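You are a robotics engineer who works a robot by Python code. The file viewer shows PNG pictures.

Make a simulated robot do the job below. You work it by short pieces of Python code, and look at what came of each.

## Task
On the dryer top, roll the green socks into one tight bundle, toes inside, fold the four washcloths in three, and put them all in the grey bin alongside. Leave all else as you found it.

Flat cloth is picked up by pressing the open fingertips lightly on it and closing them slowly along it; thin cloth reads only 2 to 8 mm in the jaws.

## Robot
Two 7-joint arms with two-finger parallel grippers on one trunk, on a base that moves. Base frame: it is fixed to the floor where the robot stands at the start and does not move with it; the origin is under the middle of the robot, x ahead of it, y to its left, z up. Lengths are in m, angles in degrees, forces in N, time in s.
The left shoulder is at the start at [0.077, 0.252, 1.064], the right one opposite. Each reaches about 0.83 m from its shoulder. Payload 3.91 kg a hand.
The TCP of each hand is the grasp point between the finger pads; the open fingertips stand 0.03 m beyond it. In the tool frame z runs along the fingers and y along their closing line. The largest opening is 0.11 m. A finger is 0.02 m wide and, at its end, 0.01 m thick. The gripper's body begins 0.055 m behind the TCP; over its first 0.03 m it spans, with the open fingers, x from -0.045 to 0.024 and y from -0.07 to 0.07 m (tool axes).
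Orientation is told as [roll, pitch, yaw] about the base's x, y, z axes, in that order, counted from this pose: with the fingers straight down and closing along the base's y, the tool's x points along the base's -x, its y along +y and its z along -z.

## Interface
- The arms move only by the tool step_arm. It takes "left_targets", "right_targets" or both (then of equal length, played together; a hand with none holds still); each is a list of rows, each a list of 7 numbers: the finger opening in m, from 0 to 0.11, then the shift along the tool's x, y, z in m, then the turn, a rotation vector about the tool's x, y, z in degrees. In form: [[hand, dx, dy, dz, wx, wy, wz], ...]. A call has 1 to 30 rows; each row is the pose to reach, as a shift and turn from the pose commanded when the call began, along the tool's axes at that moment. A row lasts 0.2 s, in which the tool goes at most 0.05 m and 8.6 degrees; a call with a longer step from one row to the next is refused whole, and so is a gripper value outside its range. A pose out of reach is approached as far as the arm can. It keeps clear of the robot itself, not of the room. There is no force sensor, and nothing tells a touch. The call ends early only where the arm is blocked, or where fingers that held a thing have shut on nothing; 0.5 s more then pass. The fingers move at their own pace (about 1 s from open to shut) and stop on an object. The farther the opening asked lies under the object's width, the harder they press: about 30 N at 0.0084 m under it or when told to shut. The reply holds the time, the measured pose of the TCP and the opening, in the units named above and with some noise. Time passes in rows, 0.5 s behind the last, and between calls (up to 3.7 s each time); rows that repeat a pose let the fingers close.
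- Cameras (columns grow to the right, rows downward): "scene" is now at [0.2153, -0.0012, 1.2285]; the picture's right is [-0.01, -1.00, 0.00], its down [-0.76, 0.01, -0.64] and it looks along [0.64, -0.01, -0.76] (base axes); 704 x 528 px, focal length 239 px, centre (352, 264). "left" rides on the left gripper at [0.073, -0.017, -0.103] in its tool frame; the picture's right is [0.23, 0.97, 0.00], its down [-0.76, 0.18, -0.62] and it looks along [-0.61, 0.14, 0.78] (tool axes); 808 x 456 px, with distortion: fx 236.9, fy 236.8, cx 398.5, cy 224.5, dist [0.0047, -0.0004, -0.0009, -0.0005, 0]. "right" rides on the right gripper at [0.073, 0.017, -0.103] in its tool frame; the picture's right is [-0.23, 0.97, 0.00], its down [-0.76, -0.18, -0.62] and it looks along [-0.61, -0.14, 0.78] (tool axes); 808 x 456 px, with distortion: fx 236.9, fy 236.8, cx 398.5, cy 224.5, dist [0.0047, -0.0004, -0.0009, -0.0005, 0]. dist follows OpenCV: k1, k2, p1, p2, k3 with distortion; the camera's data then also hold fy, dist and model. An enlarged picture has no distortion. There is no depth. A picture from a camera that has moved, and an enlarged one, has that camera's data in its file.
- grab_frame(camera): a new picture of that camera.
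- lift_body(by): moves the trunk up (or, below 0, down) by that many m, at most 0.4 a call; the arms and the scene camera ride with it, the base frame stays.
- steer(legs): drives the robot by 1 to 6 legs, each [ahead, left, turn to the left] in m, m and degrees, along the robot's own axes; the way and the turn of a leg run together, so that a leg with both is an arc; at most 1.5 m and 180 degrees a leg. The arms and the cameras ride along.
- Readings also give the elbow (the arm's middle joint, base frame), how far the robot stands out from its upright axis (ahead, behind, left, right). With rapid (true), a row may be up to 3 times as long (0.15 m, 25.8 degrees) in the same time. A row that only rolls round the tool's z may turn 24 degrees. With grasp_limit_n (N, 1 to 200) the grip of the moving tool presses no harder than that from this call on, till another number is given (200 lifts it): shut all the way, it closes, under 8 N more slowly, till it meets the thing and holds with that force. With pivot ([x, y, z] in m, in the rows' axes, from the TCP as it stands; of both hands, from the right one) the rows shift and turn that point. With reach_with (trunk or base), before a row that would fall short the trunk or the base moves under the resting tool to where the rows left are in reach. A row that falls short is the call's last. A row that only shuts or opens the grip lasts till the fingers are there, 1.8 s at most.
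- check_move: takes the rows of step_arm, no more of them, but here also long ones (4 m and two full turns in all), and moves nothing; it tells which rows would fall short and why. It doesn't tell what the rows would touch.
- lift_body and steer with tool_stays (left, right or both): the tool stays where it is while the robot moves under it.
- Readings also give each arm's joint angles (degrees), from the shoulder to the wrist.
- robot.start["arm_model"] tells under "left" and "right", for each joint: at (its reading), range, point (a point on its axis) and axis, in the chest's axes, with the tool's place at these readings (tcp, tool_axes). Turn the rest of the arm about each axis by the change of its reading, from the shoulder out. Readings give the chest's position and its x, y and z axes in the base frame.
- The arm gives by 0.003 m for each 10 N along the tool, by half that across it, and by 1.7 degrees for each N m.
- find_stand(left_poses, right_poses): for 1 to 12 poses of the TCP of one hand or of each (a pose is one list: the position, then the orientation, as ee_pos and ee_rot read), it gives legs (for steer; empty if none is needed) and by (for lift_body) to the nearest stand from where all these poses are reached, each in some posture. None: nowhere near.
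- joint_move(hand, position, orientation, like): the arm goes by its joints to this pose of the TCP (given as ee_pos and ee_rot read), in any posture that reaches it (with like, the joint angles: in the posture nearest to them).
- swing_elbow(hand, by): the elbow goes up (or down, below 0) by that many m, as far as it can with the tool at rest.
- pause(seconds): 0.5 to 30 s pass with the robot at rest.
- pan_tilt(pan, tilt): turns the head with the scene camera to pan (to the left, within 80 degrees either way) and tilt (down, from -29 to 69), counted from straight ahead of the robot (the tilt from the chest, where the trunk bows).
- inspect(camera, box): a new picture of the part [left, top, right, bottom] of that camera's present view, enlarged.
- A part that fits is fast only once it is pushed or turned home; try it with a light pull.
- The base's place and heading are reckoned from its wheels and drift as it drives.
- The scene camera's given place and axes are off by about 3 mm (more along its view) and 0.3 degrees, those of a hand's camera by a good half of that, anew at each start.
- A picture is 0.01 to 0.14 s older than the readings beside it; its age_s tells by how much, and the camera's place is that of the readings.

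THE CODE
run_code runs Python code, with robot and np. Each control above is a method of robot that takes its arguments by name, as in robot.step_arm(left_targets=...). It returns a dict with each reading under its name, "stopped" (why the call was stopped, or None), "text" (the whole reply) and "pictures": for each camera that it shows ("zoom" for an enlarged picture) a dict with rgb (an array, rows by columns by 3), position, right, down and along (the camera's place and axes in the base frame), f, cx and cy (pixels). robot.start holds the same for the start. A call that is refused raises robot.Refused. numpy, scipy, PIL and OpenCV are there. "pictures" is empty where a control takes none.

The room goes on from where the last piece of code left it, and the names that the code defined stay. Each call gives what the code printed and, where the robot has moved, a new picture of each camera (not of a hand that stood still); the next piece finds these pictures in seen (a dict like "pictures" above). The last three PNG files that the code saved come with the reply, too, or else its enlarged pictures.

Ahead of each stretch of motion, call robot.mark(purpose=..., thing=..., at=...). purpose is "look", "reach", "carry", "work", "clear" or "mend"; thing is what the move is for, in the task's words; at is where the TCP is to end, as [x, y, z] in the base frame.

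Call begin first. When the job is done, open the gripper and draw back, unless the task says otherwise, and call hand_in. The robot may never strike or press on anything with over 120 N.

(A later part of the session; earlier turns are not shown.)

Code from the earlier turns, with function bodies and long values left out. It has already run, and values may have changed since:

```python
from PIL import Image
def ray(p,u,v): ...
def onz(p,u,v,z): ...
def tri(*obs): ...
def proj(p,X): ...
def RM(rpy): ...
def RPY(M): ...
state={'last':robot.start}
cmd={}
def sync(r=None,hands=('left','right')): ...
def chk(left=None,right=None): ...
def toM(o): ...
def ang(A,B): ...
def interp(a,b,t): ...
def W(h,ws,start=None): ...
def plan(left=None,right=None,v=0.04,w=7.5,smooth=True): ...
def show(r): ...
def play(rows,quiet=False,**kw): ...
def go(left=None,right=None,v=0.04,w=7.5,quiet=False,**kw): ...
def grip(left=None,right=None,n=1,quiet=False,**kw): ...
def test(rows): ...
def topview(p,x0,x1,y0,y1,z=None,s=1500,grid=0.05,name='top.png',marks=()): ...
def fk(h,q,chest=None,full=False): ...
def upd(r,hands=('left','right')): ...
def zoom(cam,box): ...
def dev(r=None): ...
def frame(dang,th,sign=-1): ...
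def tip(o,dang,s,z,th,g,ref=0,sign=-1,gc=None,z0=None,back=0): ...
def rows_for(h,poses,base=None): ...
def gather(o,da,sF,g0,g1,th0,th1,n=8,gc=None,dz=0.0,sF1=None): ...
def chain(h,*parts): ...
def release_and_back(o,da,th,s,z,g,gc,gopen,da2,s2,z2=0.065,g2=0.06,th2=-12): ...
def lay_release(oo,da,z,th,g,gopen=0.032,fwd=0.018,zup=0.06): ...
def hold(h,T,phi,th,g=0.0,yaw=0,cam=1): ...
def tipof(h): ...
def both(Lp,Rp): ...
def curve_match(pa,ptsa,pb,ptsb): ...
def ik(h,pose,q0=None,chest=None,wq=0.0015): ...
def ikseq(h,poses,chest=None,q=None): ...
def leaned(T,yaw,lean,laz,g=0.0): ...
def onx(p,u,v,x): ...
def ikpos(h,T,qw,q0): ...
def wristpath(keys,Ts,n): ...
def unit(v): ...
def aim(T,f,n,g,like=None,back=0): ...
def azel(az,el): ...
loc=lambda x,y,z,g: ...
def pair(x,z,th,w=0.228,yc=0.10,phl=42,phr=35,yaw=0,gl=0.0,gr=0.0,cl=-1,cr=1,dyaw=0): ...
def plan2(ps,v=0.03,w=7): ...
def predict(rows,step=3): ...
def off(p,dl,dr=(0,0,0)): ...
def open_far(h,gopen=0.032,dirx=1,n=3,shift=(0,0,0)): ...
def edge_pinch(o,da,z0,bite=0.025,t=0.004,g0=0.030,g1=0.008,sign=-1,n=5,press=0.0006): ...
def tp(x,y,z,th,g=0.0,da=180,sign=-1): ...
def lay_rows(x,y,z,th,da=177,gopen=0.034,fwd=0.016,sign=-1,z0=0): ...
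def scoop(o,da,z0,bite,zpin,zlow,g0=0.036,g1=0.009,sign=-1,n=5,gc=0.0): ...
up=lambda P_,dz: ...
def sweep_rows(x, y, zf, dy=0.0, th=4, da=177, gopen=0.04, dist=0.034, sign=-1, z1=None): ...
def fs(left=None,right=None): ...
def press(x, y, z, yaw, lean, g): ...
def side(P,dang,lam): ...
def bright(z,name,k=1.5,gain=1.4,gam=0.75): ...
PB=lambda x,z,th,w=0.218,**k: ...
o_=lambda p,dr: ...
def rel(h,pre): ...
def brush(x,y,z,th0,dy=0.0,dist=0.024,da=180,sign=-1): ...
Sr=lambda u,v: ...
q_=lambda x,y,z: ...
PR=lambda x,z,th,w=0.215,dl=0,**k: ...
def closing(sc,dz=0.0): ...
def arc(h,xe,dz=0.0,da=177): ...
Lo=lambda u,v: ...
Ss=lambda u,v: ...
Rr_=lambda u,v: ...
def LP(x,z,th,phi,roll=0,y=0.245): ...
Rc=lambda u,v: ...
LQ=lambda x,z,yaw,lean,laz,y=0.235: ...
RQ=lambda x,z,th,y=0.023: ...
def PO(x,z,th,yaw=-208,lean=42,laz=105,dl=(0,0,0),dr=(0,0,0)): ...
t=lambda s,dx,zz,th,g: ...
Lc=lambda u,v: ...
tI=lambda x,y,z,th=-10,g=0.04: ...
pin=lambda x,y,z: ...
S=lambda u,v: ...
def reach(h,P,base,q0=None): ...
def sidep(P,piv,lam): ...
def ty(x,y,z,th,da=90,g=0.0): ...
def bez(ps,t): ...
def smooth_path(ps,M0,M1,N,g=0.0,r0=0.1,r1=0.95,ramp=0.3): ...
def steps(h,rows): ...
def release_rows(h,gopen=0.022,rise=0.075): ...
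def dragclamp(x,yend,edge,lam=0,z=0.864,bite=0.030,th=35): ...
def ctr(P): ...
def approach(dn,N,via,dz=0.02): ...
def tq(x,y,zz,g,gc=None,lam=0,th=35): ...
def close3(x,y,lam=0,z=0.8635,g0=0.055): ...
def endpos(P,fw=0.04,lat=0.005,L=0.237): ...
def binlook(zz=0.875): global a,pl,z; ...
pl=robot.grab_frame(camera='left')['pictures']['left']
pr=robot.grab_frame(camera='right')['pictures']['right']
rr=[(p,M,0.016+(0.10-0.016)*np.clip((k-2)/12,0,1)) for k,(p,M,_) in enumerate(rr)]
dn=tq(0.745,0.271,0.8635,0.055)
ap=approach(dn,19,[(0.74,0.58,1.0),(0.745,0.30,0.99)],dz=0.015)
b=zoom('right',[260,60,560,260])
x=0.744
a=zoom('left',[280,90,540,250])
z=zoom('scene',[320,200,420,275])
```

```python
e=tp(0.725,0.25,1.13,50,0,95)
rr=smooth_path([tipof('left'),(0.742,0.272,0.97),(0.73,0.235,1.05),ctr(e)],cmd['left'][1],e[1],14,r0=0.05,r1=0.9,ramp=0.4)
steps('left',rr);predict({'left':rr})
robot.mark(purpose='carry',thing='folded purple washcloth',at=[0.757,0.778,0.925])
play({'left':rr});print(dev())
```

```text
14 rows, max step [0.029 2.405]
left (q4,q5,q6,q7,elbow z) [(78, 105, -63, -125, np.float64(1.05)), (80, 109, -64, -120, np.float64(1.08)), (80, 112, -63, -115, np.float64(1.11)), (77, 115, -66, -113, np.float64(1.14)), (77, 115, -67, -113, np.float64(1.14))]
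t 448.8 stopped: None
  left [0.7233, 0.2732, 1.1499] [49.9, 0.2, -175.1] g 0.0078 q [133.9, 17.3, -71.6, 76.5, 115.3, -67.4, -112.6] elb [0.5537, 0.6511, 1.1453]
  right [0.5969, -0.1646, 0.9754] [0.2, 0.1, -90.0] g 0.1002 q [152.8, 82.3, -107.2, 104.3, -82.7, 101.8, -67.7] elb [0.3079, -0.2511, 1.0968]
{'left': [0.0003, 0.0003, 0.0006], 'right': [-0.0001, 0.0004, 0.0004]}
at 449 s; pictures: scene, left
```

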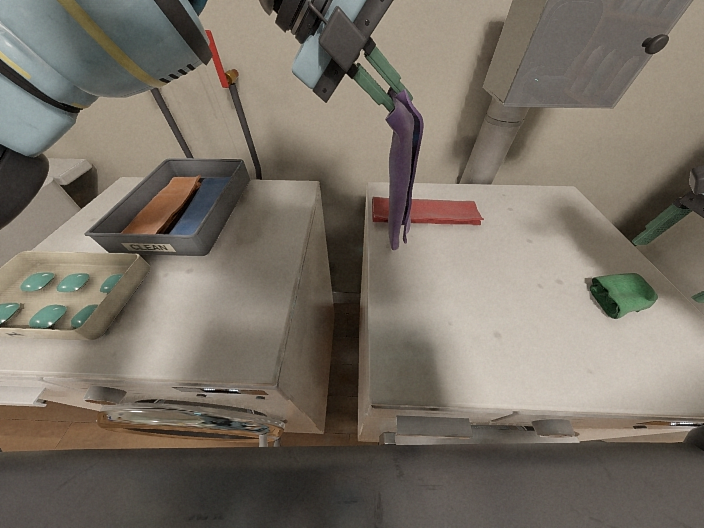

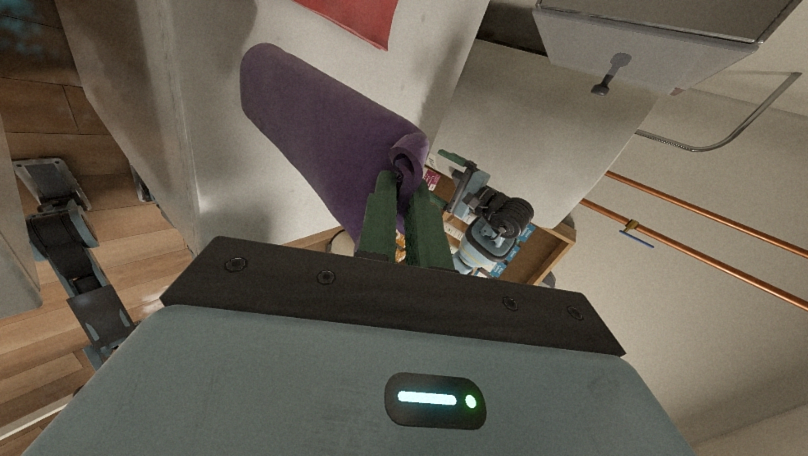

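```python
def hanglook(box):
    global a,z,pl
    z=zoom('scene',box);Image.fromarray(np.clip(z['rgb']*1.3,0,255).astype(np.uint8)).save('z.png')
    a=zoom('left',[170,20,490,260]);Image.fromarray(np.clip(a['rgb']*1.5,0,255).astype(np.uint8)).save('a.png')
hanglook([300,70,540,270])
```

```text
at 450 s; pictures: z.png, a.png
```

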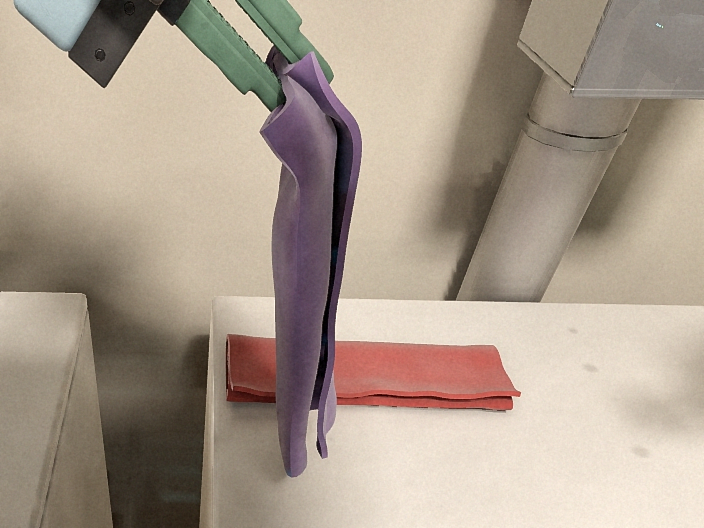

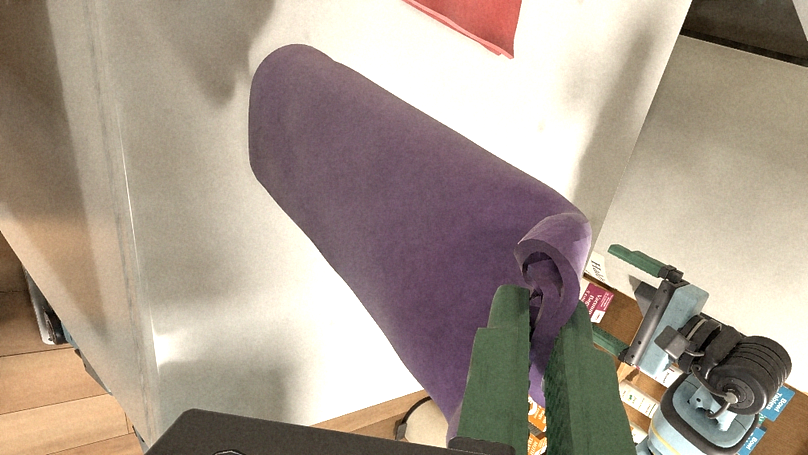

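```python
print(tri((z,294,476),(a,254,176)),tri((z,320,412),(a,285,46)))
for zz in (0.89,0.90): print(zz,[onz(a,*uv,zz).round(3) for uv in [(252,170),(250,100),(290,45)]],[onz(z,*uv,zz).round(3) for uv in [(294,476),(323,458),(334,425),(318,410)]])
```

```text
(array([0.693 , 0.2321, 0.8968]), [0.0013220994440341785, 0.0013220994440341159]) (array([0.7633, 0.2056, 0.8943]), [0.003275720784155012, 0.0032757207841550093])
0.89 [array([0.694, 0.229, 0.89 ]), array([0.733, 0.227, 0.89 ]), array([0.764, 0.204, 0.89 ])] [array([0.699, 0.232, 0.89 ]), array([0.717, 0.207, 0.89 ]), array([0.755, 0.192, 0.89 ]), array([0.773, 0.202, 0.89 ])]
0.9 [array([0.697, 0.233, 0.9  ]), array([0.734, 0.232, 0.9  ]), array([0.765, 0.209, 0.9  ])] [array([0.689, 0.234, 0.9  ]), array([0.707, 0.21 , 0.9  ]), array([0.743, 0.196, 0.9  ]), array([0.761, 0.205, 0.9  ])]
at 450 s; pictures: none, as the robot has not moved
```

```python
e=tp(0.953,0.759,1.128,52,0,198)
car=smooth_path([tipof('left'),(0.735,0.29,1.17),(0.76,0.55,1.17),(0.84,0.76,1.19),(0.93,0.76,1.17),ctr(e)],cmd['left'][1],e[1],27,r0=0.02,r1=0.88)
steps('left',car);predict({'left':car})
for P_ in car[7::2]: print(endpos(P_,0.038,0.001,0.235).round(3),(P_[0]-0.19*P_[1][:,2]).round(3))
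play({'left':car});print(dev(),state['last']['chest position'])
```

```text
27 rows, max step [0.029 7.552]
left (q4,q5,q6,q7,elbow z) [(76, 116, -68, -113, np.float64(1.15)), (83, 114, -68, -106, np.float64(1.15)), (92, 107, -66, -91, np.float64(1.16)), (97, 94, -68, -72, np.float64(1.16)), (97, 81, -73, -56, np.float64(1.17)), (88, 71, -77, -47, np.float64(1.17)), (71, 64, -75, -46, np.float64(1.17)), (56, 65, -68, -54, np.float64(1.16)), (54, 65, -66, -54, np.float64(1.16)), (54, 65, -66, -54, np.float64(1.16))]
[0.764 0.344 0.925] [0.677 0.532 1.301]
[0.785 0.408 0.931] [0.655 0.571 1.305]
[0.806 0.474 0.935] [0.639 0.599 1.308]
[0.829 0.541 0.937] [0.634 0.618 1.31 ]
[0.853 0.607 0.939] [0.644 0.634 1.311]
[0.88  0.67  0.938] [0.67  0.652 1.309]
[0.913 0.726 0.934] [0.708 0.673 1.305]
[0.951 0.762 0.923] [0.75  0.696 1.293]
[0.979 0.772 0.905] [0.779 0.705 1.275]
[0.988 0.772 0.894] [0.788 0.705 1.264]
t 456.1 stopped: None
  left [0.9311, 0.752, 1.1467] [52.2, 0.3, -72.1] g 0.0076 q [142.7, 37.7, -92.6, 53.7, 67.6, -64.5, -53.5] elb [0.5009, 0.7588, 1.1652]
  right [0.597, -0.1644, 0.9753] [0.2, 0.1, -90.0] g 0.1002 q [152.9, 82.3, -107.1, 104.3, -82.7, 101.9, -67.6] elb [0.3079, -0.2511, 1.0968]
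{'left': [0.0006, 0.0003, 0.0002], 'right': [0.0, 0.0006, 0.0003]} [0.2216, 0.3264, 1.0776]
at 456 s; pictures: scene, left
```

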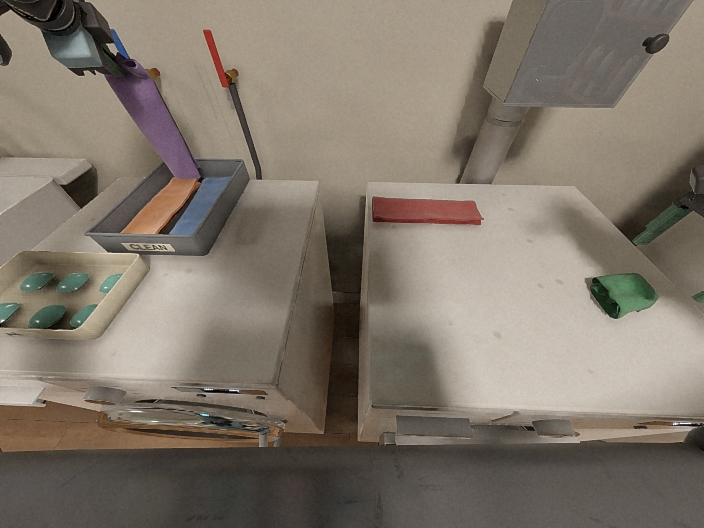

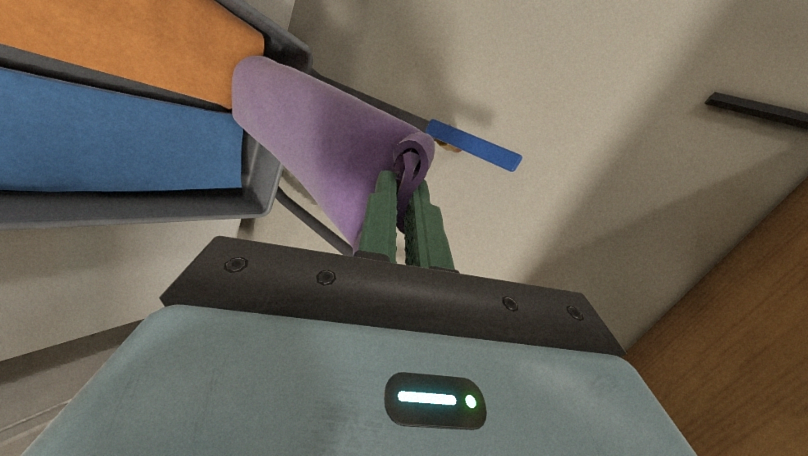

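```python
binlook(0.893)
```

```text
at 456 s; pictures: z.png, t.png
```

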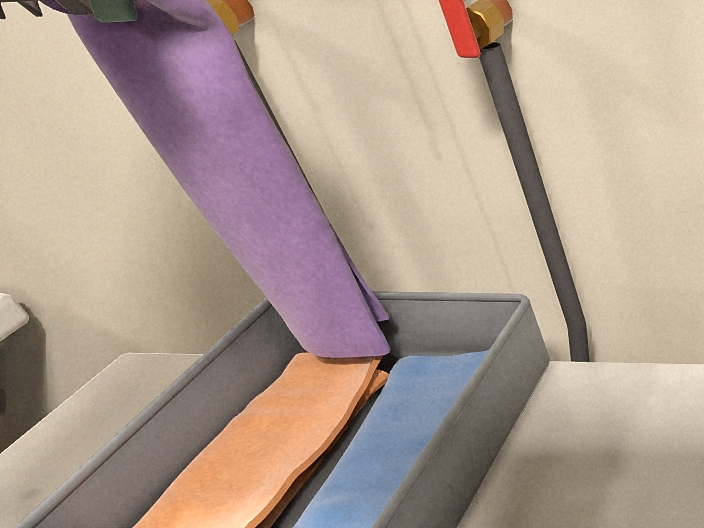

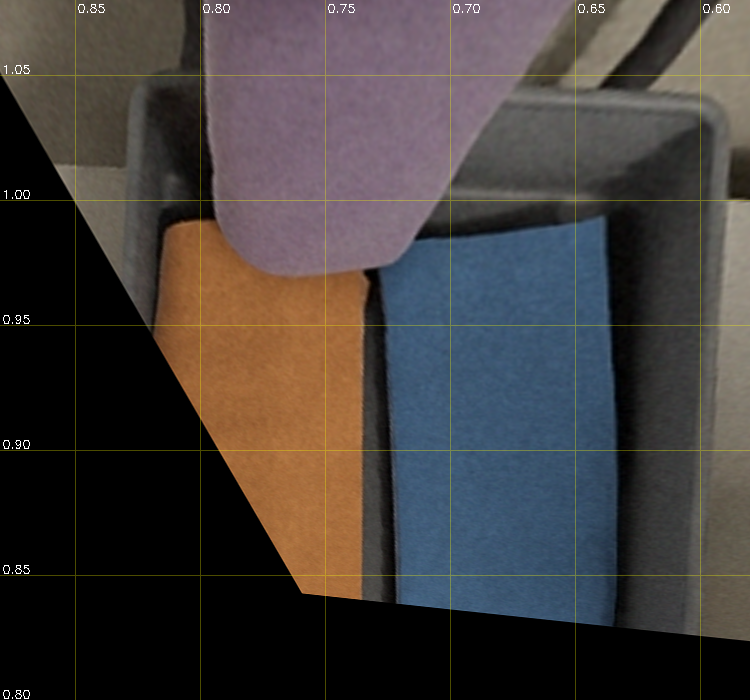

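```python
dz=0.014
wp=[tp(0.961,0.773,1.122,52,0,197),tp(0.955,0.774,1.102,51,0,196),tp(0.925,0.775,1.062+dz,49,0,192),tp(0.888,0.776,1.028+dz,45,0,187),tp(0.855,0.777,0.993+dz,40,0,183),tp(0.823,0.778,0.955+dz,35,0,180),tp(0.794,0.778,0.918+dz,31,0,178),tp(0.769,0.778,0.888+dz,27,0,178)]
rows=plan(left=wp,v=[0.007,0.012]+[0.018]*6,w=4.5);steps('left',rows['left']);predict(rows)
play({'left':rows['left'][:14]});rest=rows['left'][14:]
z=zoom('scene',[60,110,260,260]);Image.fromarray(np.clip(z['rgb']*1.4,0,255).astype(np.uint8)).save('z.png');print(tipof('left'))
a=zoom('left',[230,20,550,280]);Image.fromarray(np.clip(a['rgb']*1.3,0,255).astype(np.uint8)).save('a.png')
```

```text
19 rows, max step [0.018 2.496]
left (q4,q5,q6,q7,elbow z) [(51, 69, -62, -58, np.float64(1.16)), (64, 71, -62, -56, np.float64(1.14)), (75, 74, -63, -59, np.float64(1.13)), (82, 79, -65, -63, np.float64(1.11)), (88, 82, -66, -66, np.float64(1.1)), (93, 82, -67, -66, np.float64(1.09)), (95, 82, -67, -66, np.float64(1.09))]
t 459.8 stopped: None
  left [0.8106, 0.778, 0.9988] [35.8, 0.1, -89.4] g 0.0076 q [133.8, 63.6, -91.8, 85.8, 80.2, -66.3, -65.3] elb [0.4079, 0.864, 1.1011]
  right [0.597, -0.1645, 0.9753] [0.2, 0.1, -90.0] g 0.1002 q [152.9, 82.3, -107.1, 104.3, -82.7, 101.9, -67.6] elb [0.3079, -0.2511, 1.0968]
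[0.8277 0.7778 0.9745]
at 460 s; pictures: scene, left, z.png, a.png
```

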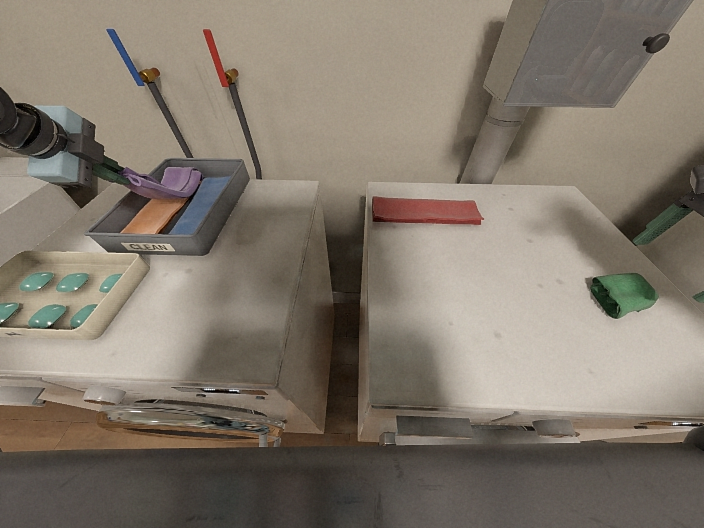

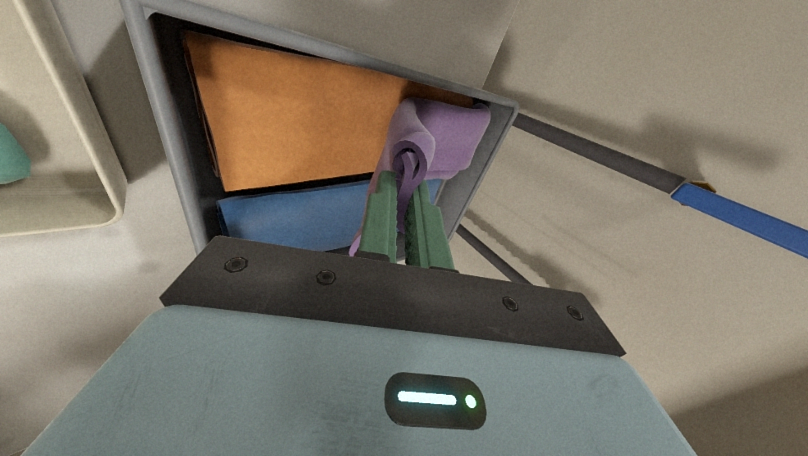

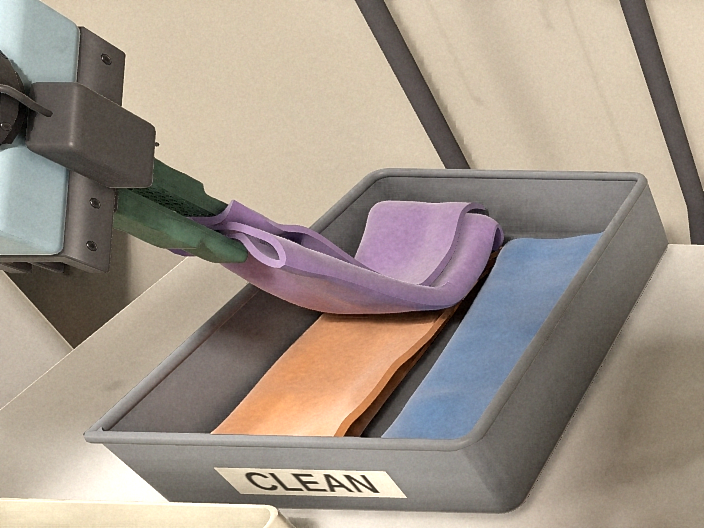

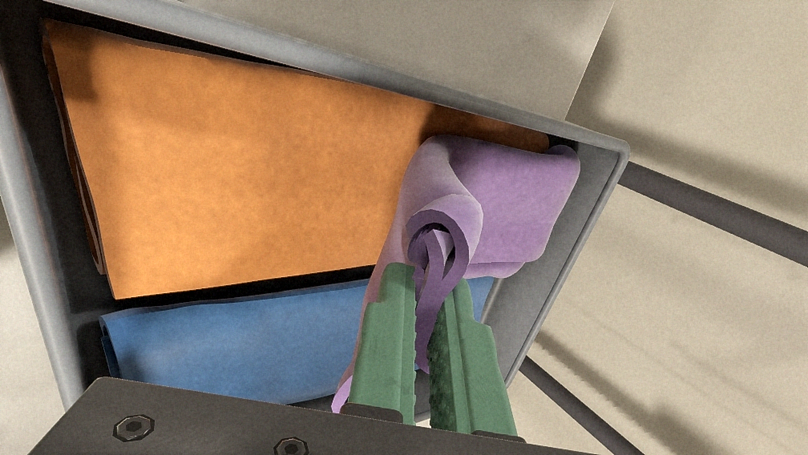

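```python
z=zoom('scene',[150,155,230,215]);Image.fromarray(np.clip(z['rgb']*1.4,0,255).astype(np.uint8)).save('z.png')
a=zoom('left',[400,85,540,200]);Image.fromarray(np.clip(a['rgb']*1.5,0,255).astype(np.uint8)).save('a.png')
```

```text
at 460 s; pictures: z.png, a.png
```

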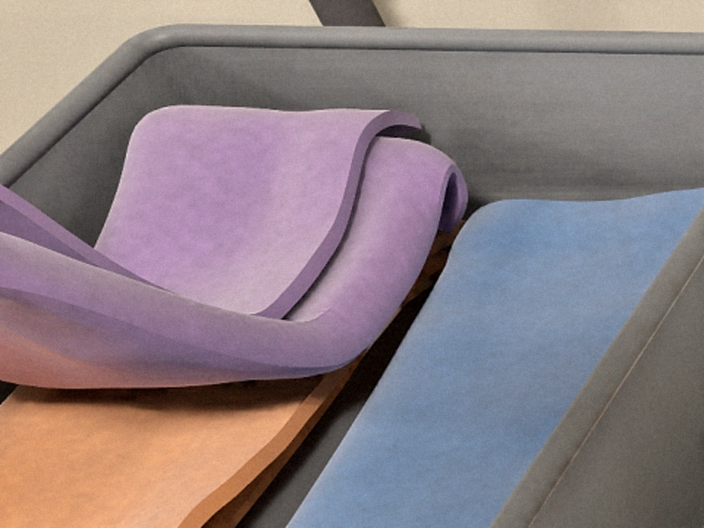

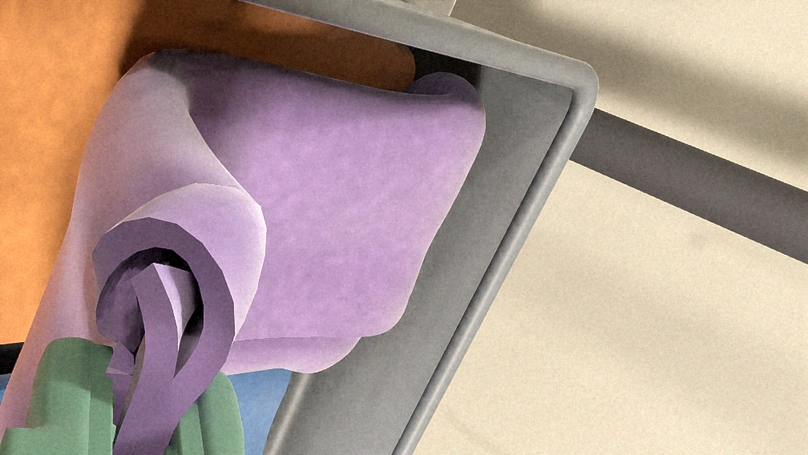

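```python
robot.mark(purpose='carry',thing='folded purple washcloth',at=[0.757,0.778,0.93])
rows=plan(left=[tp(0.803,0.779,0.975,36,0,180),tp(0.785,0.779,0.958,34,0,179)],v=0.011,w=4.5)
play(rows)
z=zoom('scene',[110,145,230,235]);Image.fromarray(np.clip(z['rgb']*1.4,0,255).astype(np.uint8)).save('z.png')
a=zoom('left',[380,60,580,220]);Image.fromarray(np.clip(a['rgb']*1.5,0,255).astype(np.uint8)).save('a.png')
```

```text
t 461.5 stopped: None
  left [0.7687, 0.7796, 0.9826] [33.9, 0.1, -91.1] g 0.0076 q [135.2, 70.2, -94.3, 95.1, 80.9, -66.8, -64.3] elb [0.3739, 0.8821, 1.097]
  right [0.597, -0.1645, 0.9753] [0.2, 0.1, -90.0] g 0.1002 q [152.9, 82.3, -107.1, 104.3, -82.7, 101.9, -67.6] elb [0.3079, -0.2511, 1.0968]
at 461 s; pictures: scene, left, z.png, a.png
```

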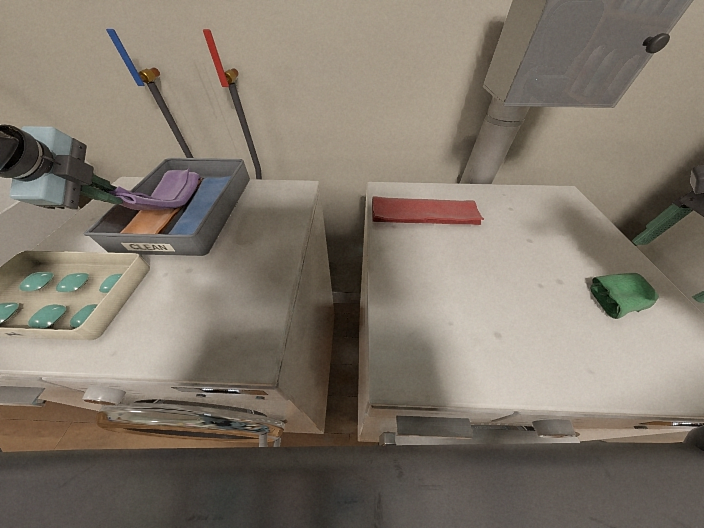

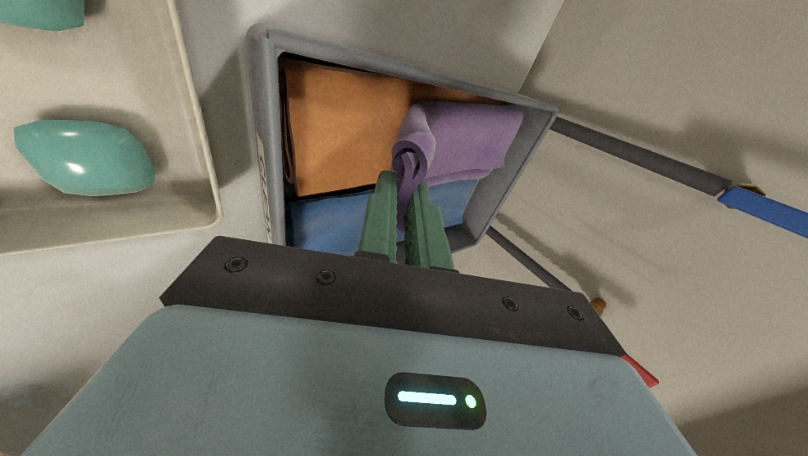

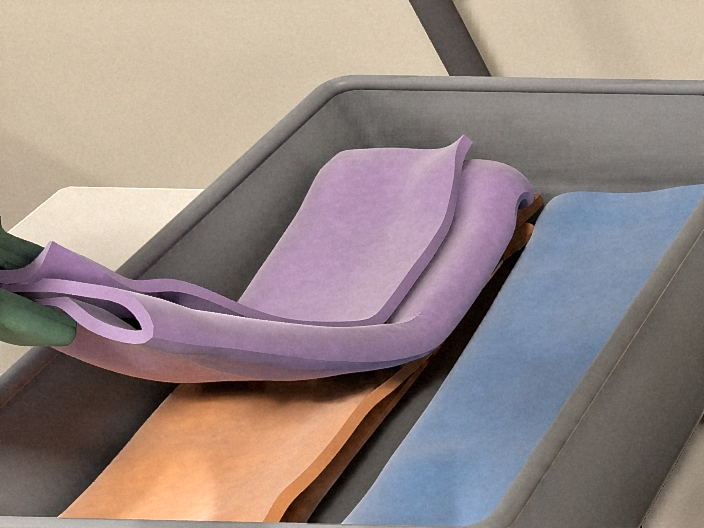

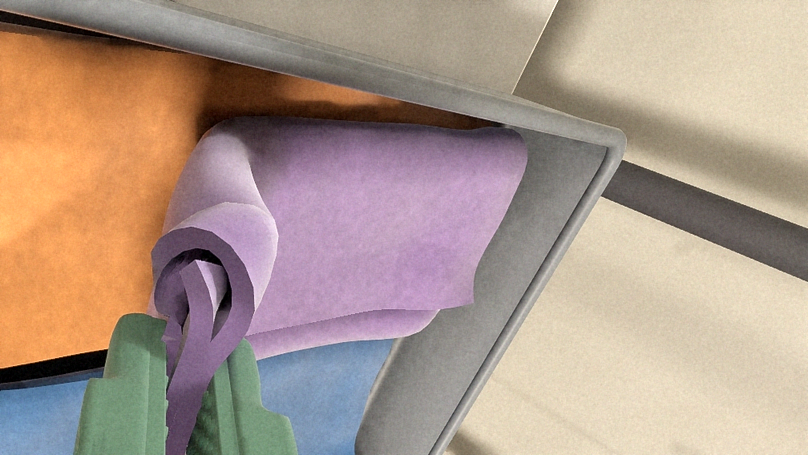

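```python
rows=plan(left=[tp(0.769,0.780,0.955,33,0,179),tp(0.764,0.780,0.935,31,0,178)],v=0.009,w=4.5)
play(rows)
z=zoom('scene',[110,145,230,235]);Image.fromarray(np.clip(z['rgb']*1.4,0,255).astype(np.uint8)).save('z.png')
a=zoom('left',[280,30,600,240]);Image.fromarray(np.clip(a['rgb']*1.5,0,255).astype(np.uint8)).save('a.png')
```

```text
t 462.6 stopped: None
  left [0.749, 0.7809, 0.9608] [31.1, 0.1, -91.9] g 0.0076 q [133.4, 72.7, -94.4, 98.2, 81.3, -67.5, -64.7] elb [0.3619, 0.8878, 1.0899]
  right [0.597, -0.1644, 0.9754] [0.2, 0.1, -90.0] g 0.1002 q [152.9, 82.3, -107.1, 104.3, -82.7, 101.9, -67.6] elb [0.3079, -0.2511, 1.0968]
at 463 s; pictures: scene, left, z.png, a.png
```

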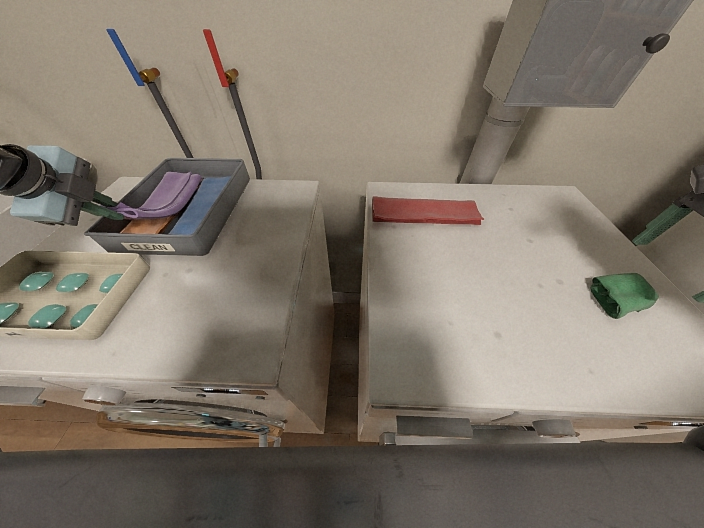

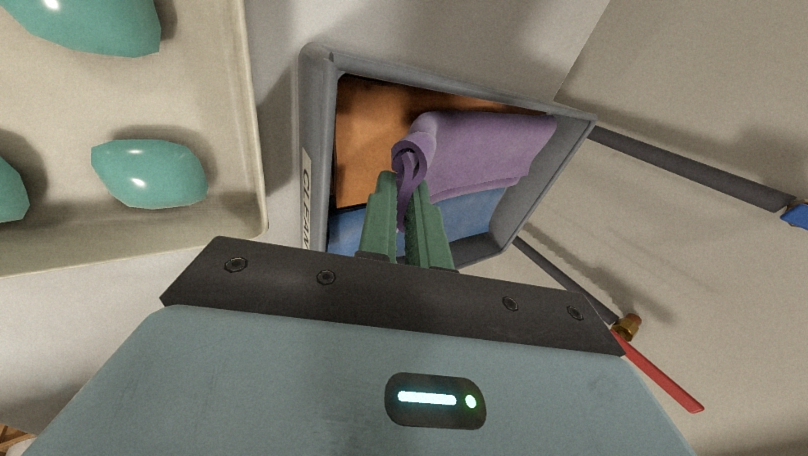

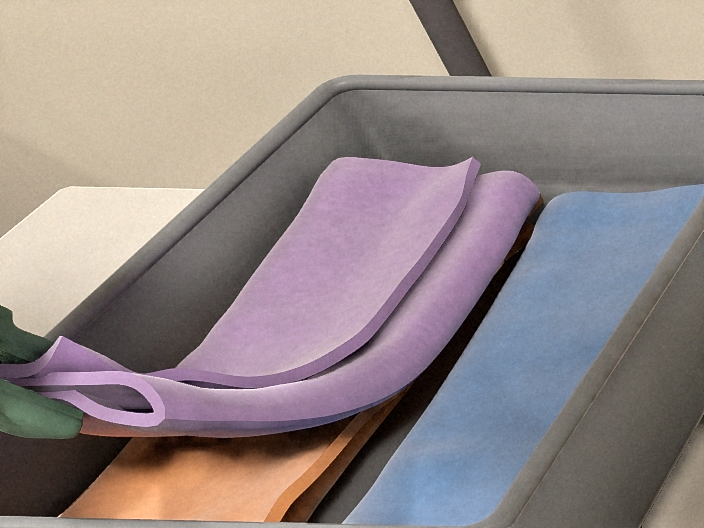

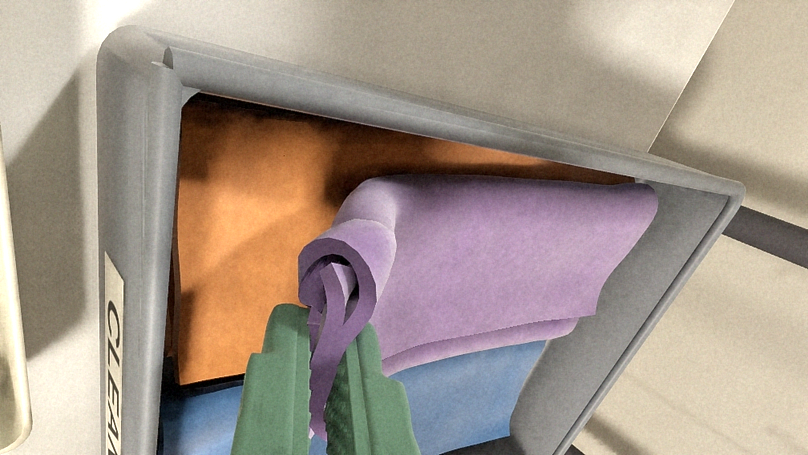

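```python
p1=tp(0.763,0.788,0.902,27,0,178)
low=plan(left=[p1],v=0.012,w=4.5)['left']
keep=cmd['left'];cmd['left']=p1;rr=release_rows('left',0.024,0.07);cmd['left']=keep
play({'left':low},quiet=True);print(dev())
robot.mark(purpose='clear',thing='folded purple washcloth',at=rr[-1][0].round(3).tolist())
play({'left':rr});print(dev())
z=zoom('scene',[90,135,270,270]);Image.fromarray(np.clip(z['rgb']*1.4,0,255).astype(np.uint8)).save('z.png')
a=zoom('left',[300,30,620,240]);Image.fromarray(np.clip(a['rgb']*1.5,0,255).astype(np.uint8)).save('a.png')
pl=robot.grab_frame(camera='left')['pictures']['left']
_=topview(pl,0.68,1.06,0.58,0.88,z=0.888,s=2200,name='t.png')
```

```text
{'left': [0.0009, 0.0005, 0.0001], 'right': [0.0, 0.0006, 0.0003]}
t 465.5 stopped: None
  left [0.7211, 0.7896, 0.9952] [26.9, 0.1, -91.9] g 0.0236 q [135.6, 74.4, -89.8, 98.9, 85.3, -77.8, -67.0] elb [0.3509, 0.8909, 1.0949]
  right [0.5971, -0.1645, 0.9753] [0.2, 0.1, -90.0] g 0.1002 q [152.9, 82.3, -107.1, 104.3, -82.7, 101.9, -67.6] elb [0.3079, -0.2511, 1.0968]
{'left': [0.0005, 0.0003, 0.0], 'right': [0.0001, 0.0005, 0.0003]}
at 466 s; pictures: scene, left, z.png, a.png, t.png
```

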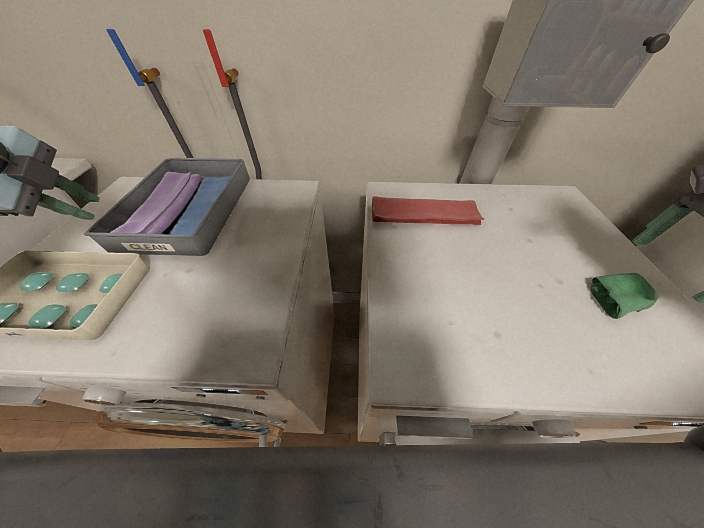

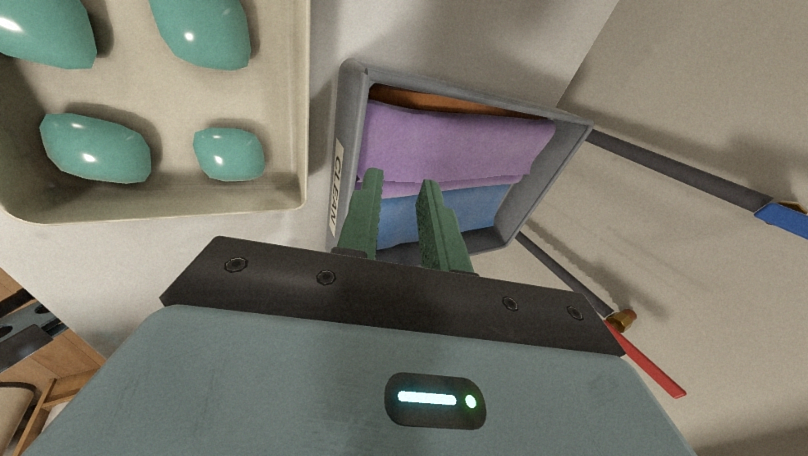

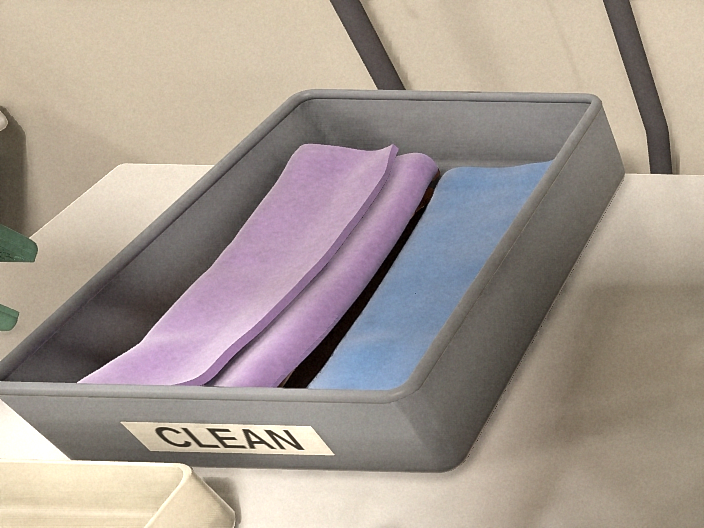

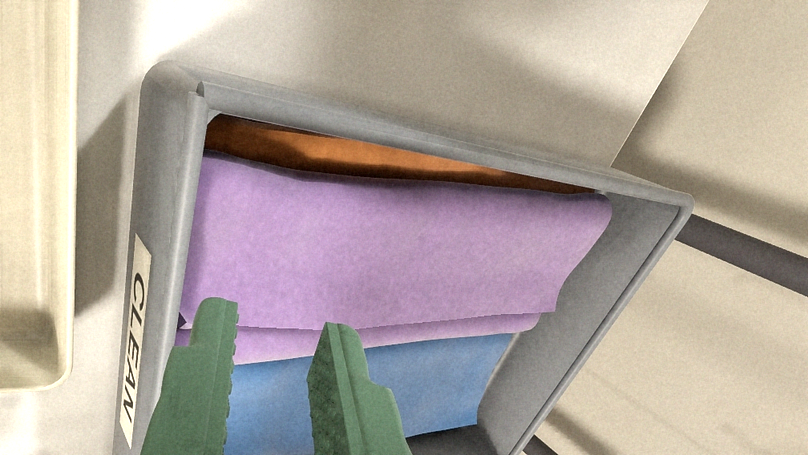

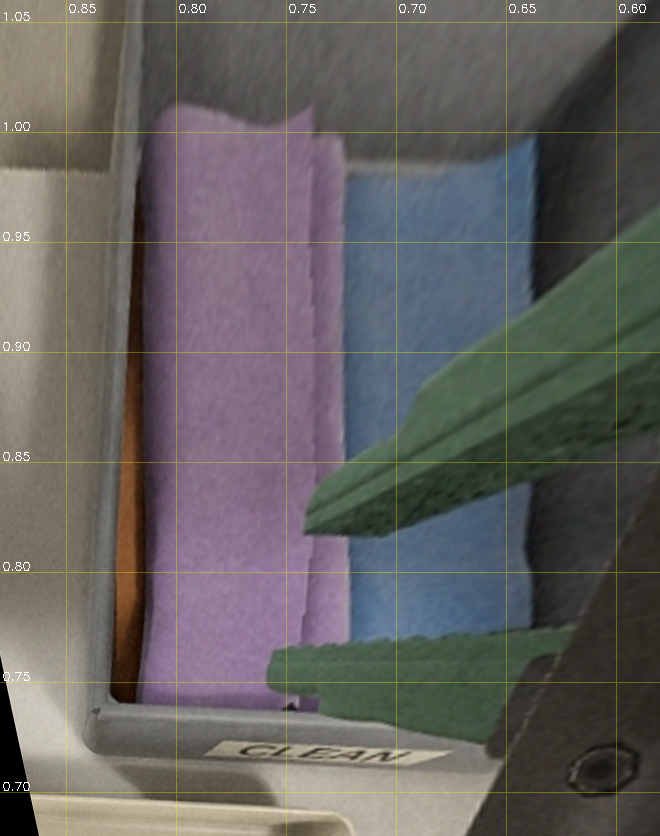

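```python
print('flap corner',tri((z,394,146),(a,556,311)),'left far',tri((z,304,144),(a,608,198)))
dn=tq(0.862,0.232,0.8635,0.07,None,14)
ap=approach(dn,20,[(0.76,0.62,1.0),(0.85,0.30,1.0)],dz=0.015)
steps('left',ap);predict({'left':ap+[dn,tq(0.862,0.264,0.8635,0.07,None,14)]+close3(0.862,0.264,14,g0=0.07)},3);test({'left':ap+[dn]})
for P_ in ap[1::2]:
    n=P_[1][:,1];T=ctr(P_);print((T+n*P_[2]/2).round(3),(T-n*P_[2]/2).round(3),(P_[0]-0.19*P_[1][:,2]).round(3))
_=topview(pr,0.78,0.95,0.16,0.33,z=0.860,s=4000,name='t.png',grid=0.02)
```

```text
flap corner (array([0.9809, 0.7494, 0.9032]), [0.002724221213974103, 0.002724221213974224]) left far (array([0.9866, 0.8157, 0.8966]), [0.0019450665848466516, 0.0019450665848466863])
20 rows, max step [0.037 7.772]
left (q4,q5,q6,q7,elbow z) [(102, 85, -78, -64, np.float64(1.1)), (103, 87, -73, -69, np.float64(1.11)), (98, 90, -67, -84, np.float64(1.11)), (85, 95, -64, -108, np.float64(1.1)), (63, 100, -64, -133, np.float64(1.08)), (44, 100, -61, -149, np.float64(1.04)), (43, 100, -59, -151, np.float64(1.03)), (48, 100, -59, -150, np.float64(1.03)), (48, 103, -58, -153, np.float64(1.02)), (48, 100, -59, -149, np.float64(1.03)), (48, 100, -59, -149, np.float64(1.03))]
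21 rows: every row is in reach
[0.751 0.77  0.979] [0.724 0.771 0.965] [0.637 0.775 1.168]
[0.765 0.705 0.989] [0.733 0.711 0.971] [0.645 0.724 1.173]
[0.782 0.629 0.996] [0.748 0.643 0.974] [0.659 0.672 1.175]
[0.799 0.551 1.001] [0.765 0.577 0.974] [0.679 0.624 1.172]
[0.814 0.473 1.002] [0.787 0.511 0.97 ] [0.707 0.576 1.167]
[0.827 0.396 0.998] [0.811 0.446 0.962] [0.741 0.524 1.158]
[0.841 0.322 0.986] [0.837 0.38  0.946] [0.778 0.468 1.142]
[0.854 0.259 0.954] [0.862 0.316 0.915] [0.811 0.412 1.109]
[0.862 0.233 0.898] [0.871 0.29  0.859] [0.823 0.388 1.054]
[0.862 0.232 0.879] [0.872 0.289 0.841] [0.823 0.387 1.035]
at 466 s; pictures: scene, t.png
```

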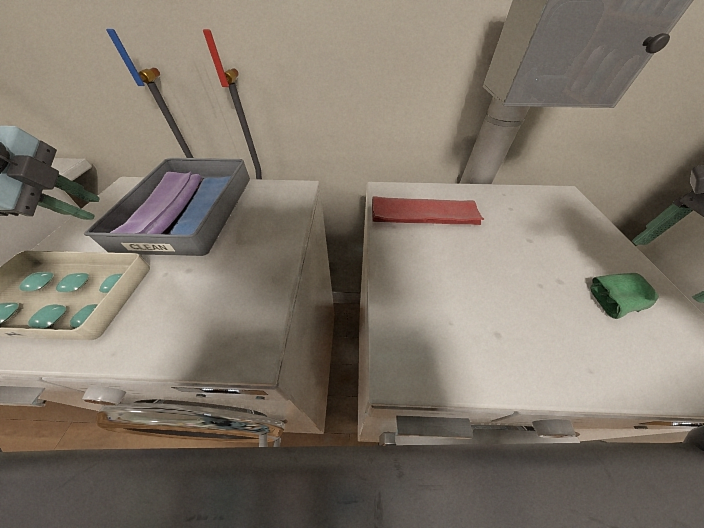

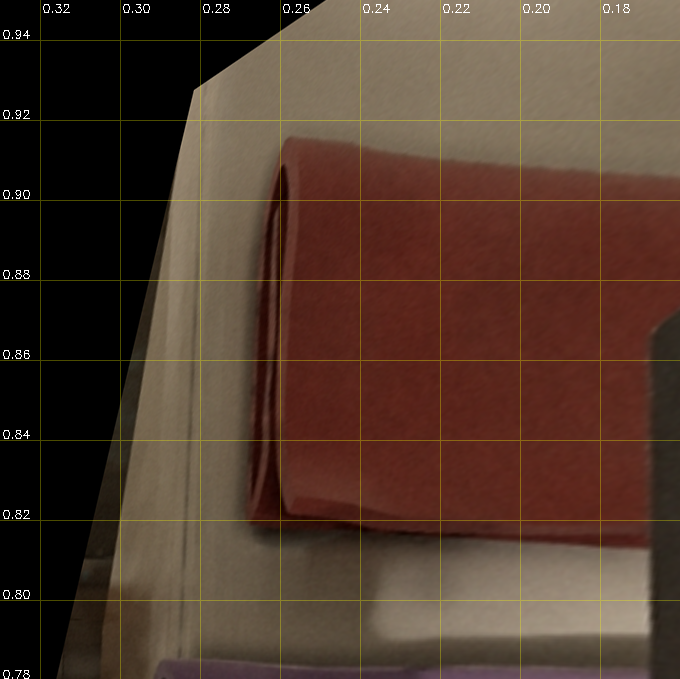

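```python
x=0.863;lam=14
dn=tq(x,0.235,0.8645,0.068,None,lam)
ap=approach(dn,19,[(0.76,0.62,1.0),(0.85,0.30,1.0)],dz=0.015)
steps('left',ap)
robot.mark(purpose='reach',thing='folded red washcloth',at=dn[0].round(3).tolist())
play({'left':ap});print(dev())
a=zoom('left',[280,90,540,250]);Image.fromarray(np.clip(a['rgb']*1.5,0,255).astype(np.uint8)).save('a.png')
z=zoom('scene',[330,170,420,238]);Image.fromarray(np.clip(z['rgb']*1.3,0,255).astype(np.uint8)).save('z.png')
```

```text
19 rows, max step [0.039 8.169]
t 469.7 stopped: None
  left [0.862, 0.2796, 0.8857] [35.1, 14.1, 180.0] g 0.0668 q [115.5, 2.3, -81.3, 42.9, 100.9, -59.6, -150.3] elb [0.569, 0.563, 1.036]
  right [0.597, -0.1645, 0.9754] [0.2, 0.1, -90.0] g 0.1002 q [152.7, 82.3, -107.3, 104.3, -82.8, 101.6, -67.7] elb [0.3069, -0.2511, 1.0982]
{'left': [0.0002, -0.0005, 0.0003], 'right': [0.0, 0.0005, 0.0004]}
at 470 s; pictures: scene, left, a.png, z.png
```

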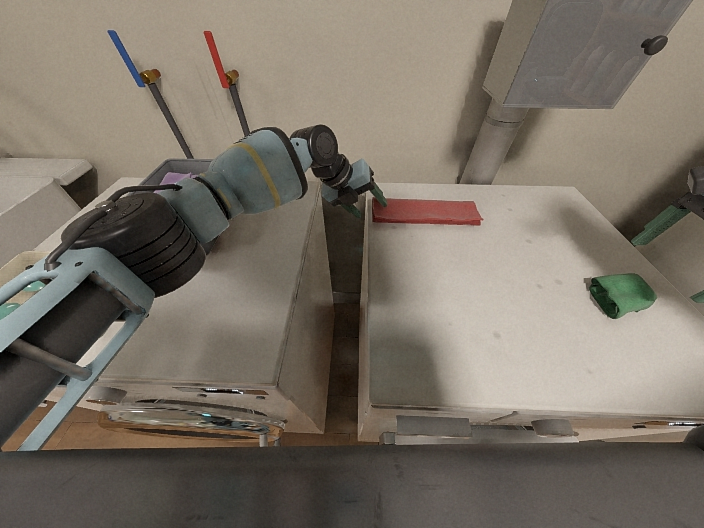

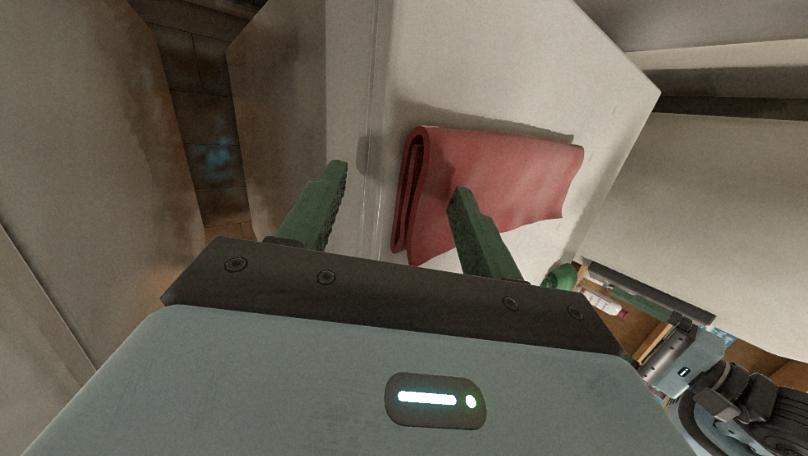

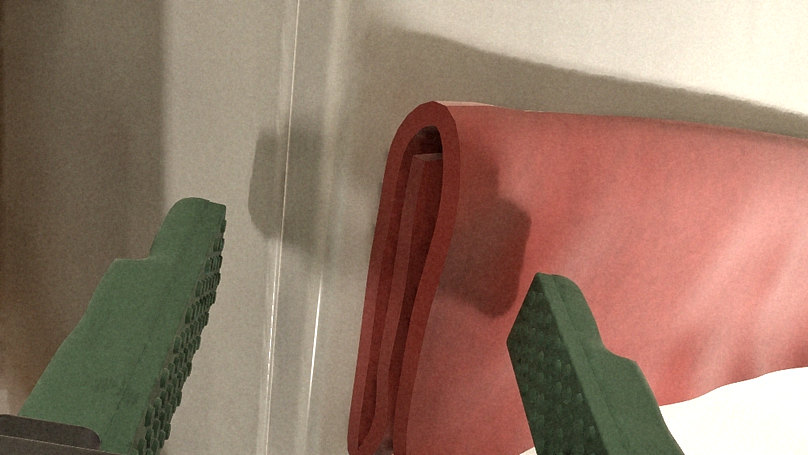

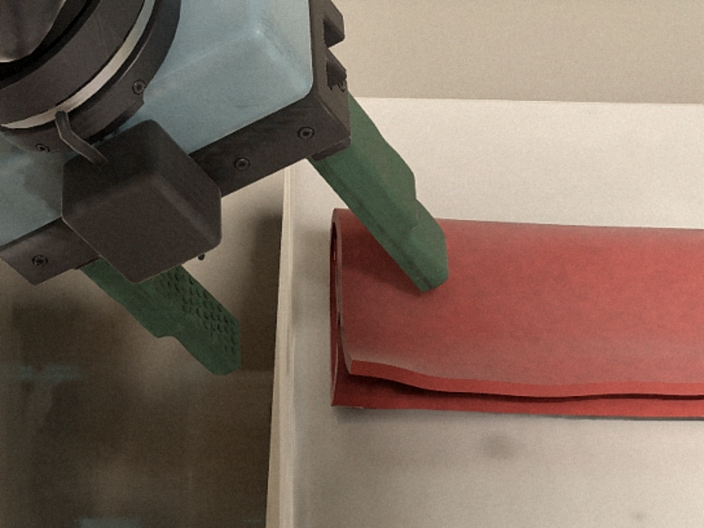

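```python
print('seam',[onz(a,*uv,0.845).round(3) for uv in [(297,20),(283,220),(268,420)]])
print('end',[onz(a,*uv,0.856).round(3) for uv in [(385,170),(366,300),(350,420)]],'top',[onz(a,*uv,0.87).round(3) for uv in [(457,200),(428,320),(405,430)]],'folds',onz(a,435,102,0.866).round(3))
print('scene',onz(z,331,320,0.856).round(3),onz(z,279,320,0.845).round(3),onz(z,240,360,0.842).round(3))
P_=cmd['left'];n=P_[1][:,1];T=ctr(P_);print(T+n*P_[2]/2,T-n*P_[2]/2)
```

```text
seam [array([0.916, 0.274, 0.845]), array([0.877, 0.276, 0.845]), array([0.826, 0.279, 0.845])]
end [array([0.889, 0.257, 0.856]), array([0.859, 0.259, 0.856]), array([0.827, 0.261, 0.856])] top [array([0.885, 0.248, 0.87 ]), array([0.858, 0.252, 0.87 ]), array([0.83 , 0.255, 0.87 ])] folds [0.904 0.254 0.866]
scene [0.868 0.269 0.856] [0.883 0.284 0.845] [0.866 0.298 0.842]
[0.863  0.235  0.8805] [0.8724 0.2907 0.8426]
at 470 s; pictures: none, as the robot has not moved
```

```python
g=0.072
rr=[tq(x,0.232,0.873,g,None,lam),tq(x,0.231,0.8665,g,None,lam),tq(x,0.231,0.8645,g,None,lam)]+[tq(x,y,0.8645,g,None,lam) for y in (0.240,0.251,0.262)]
robot.mark(purpose='reach',thing='folded red washcloth (slide its end over the edge)',at=rr[-1][0].round(3).tolist())
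play({'left':rr});print(dev())
a=zoom('left',[280,90,540,250]);Image.fromarray(np.clip(a['rgb']*1.5,0,255).astype(np.uint8)).save('a.png')
z=zoom('scene',[330,170,420,238]);Image.fromarray(np.clip(z['rgb']*1.3,0,255).astype(np.uint8)).save('z.png')
```

```text
t 471.3 stopped: None
  left [0.8625, 0.3084, 0.8718] [35.5, 14.2, -179.9] g 0.072 q [114.6, 7.2, -82.9, 47.3, 102.7, -58.0, -151.4] elb [0.5691, 0.5921, 1.0291]
  right [0.5967, -0.1644, 0.9755] [0.3, 0.1, -90.0] g 0.1002 q [152.8, 82.3, -107.1, 104.3, -82.7, 101.8, -67.7] elb [0.3081, -0.2511, 1.097]
{'left': [0.0004, -0.0003, 0.0025], 'right': [-0.0003, 0.0006, 0.0005]}
at 471 s; pictures: scene, left, a.png, z.png
```

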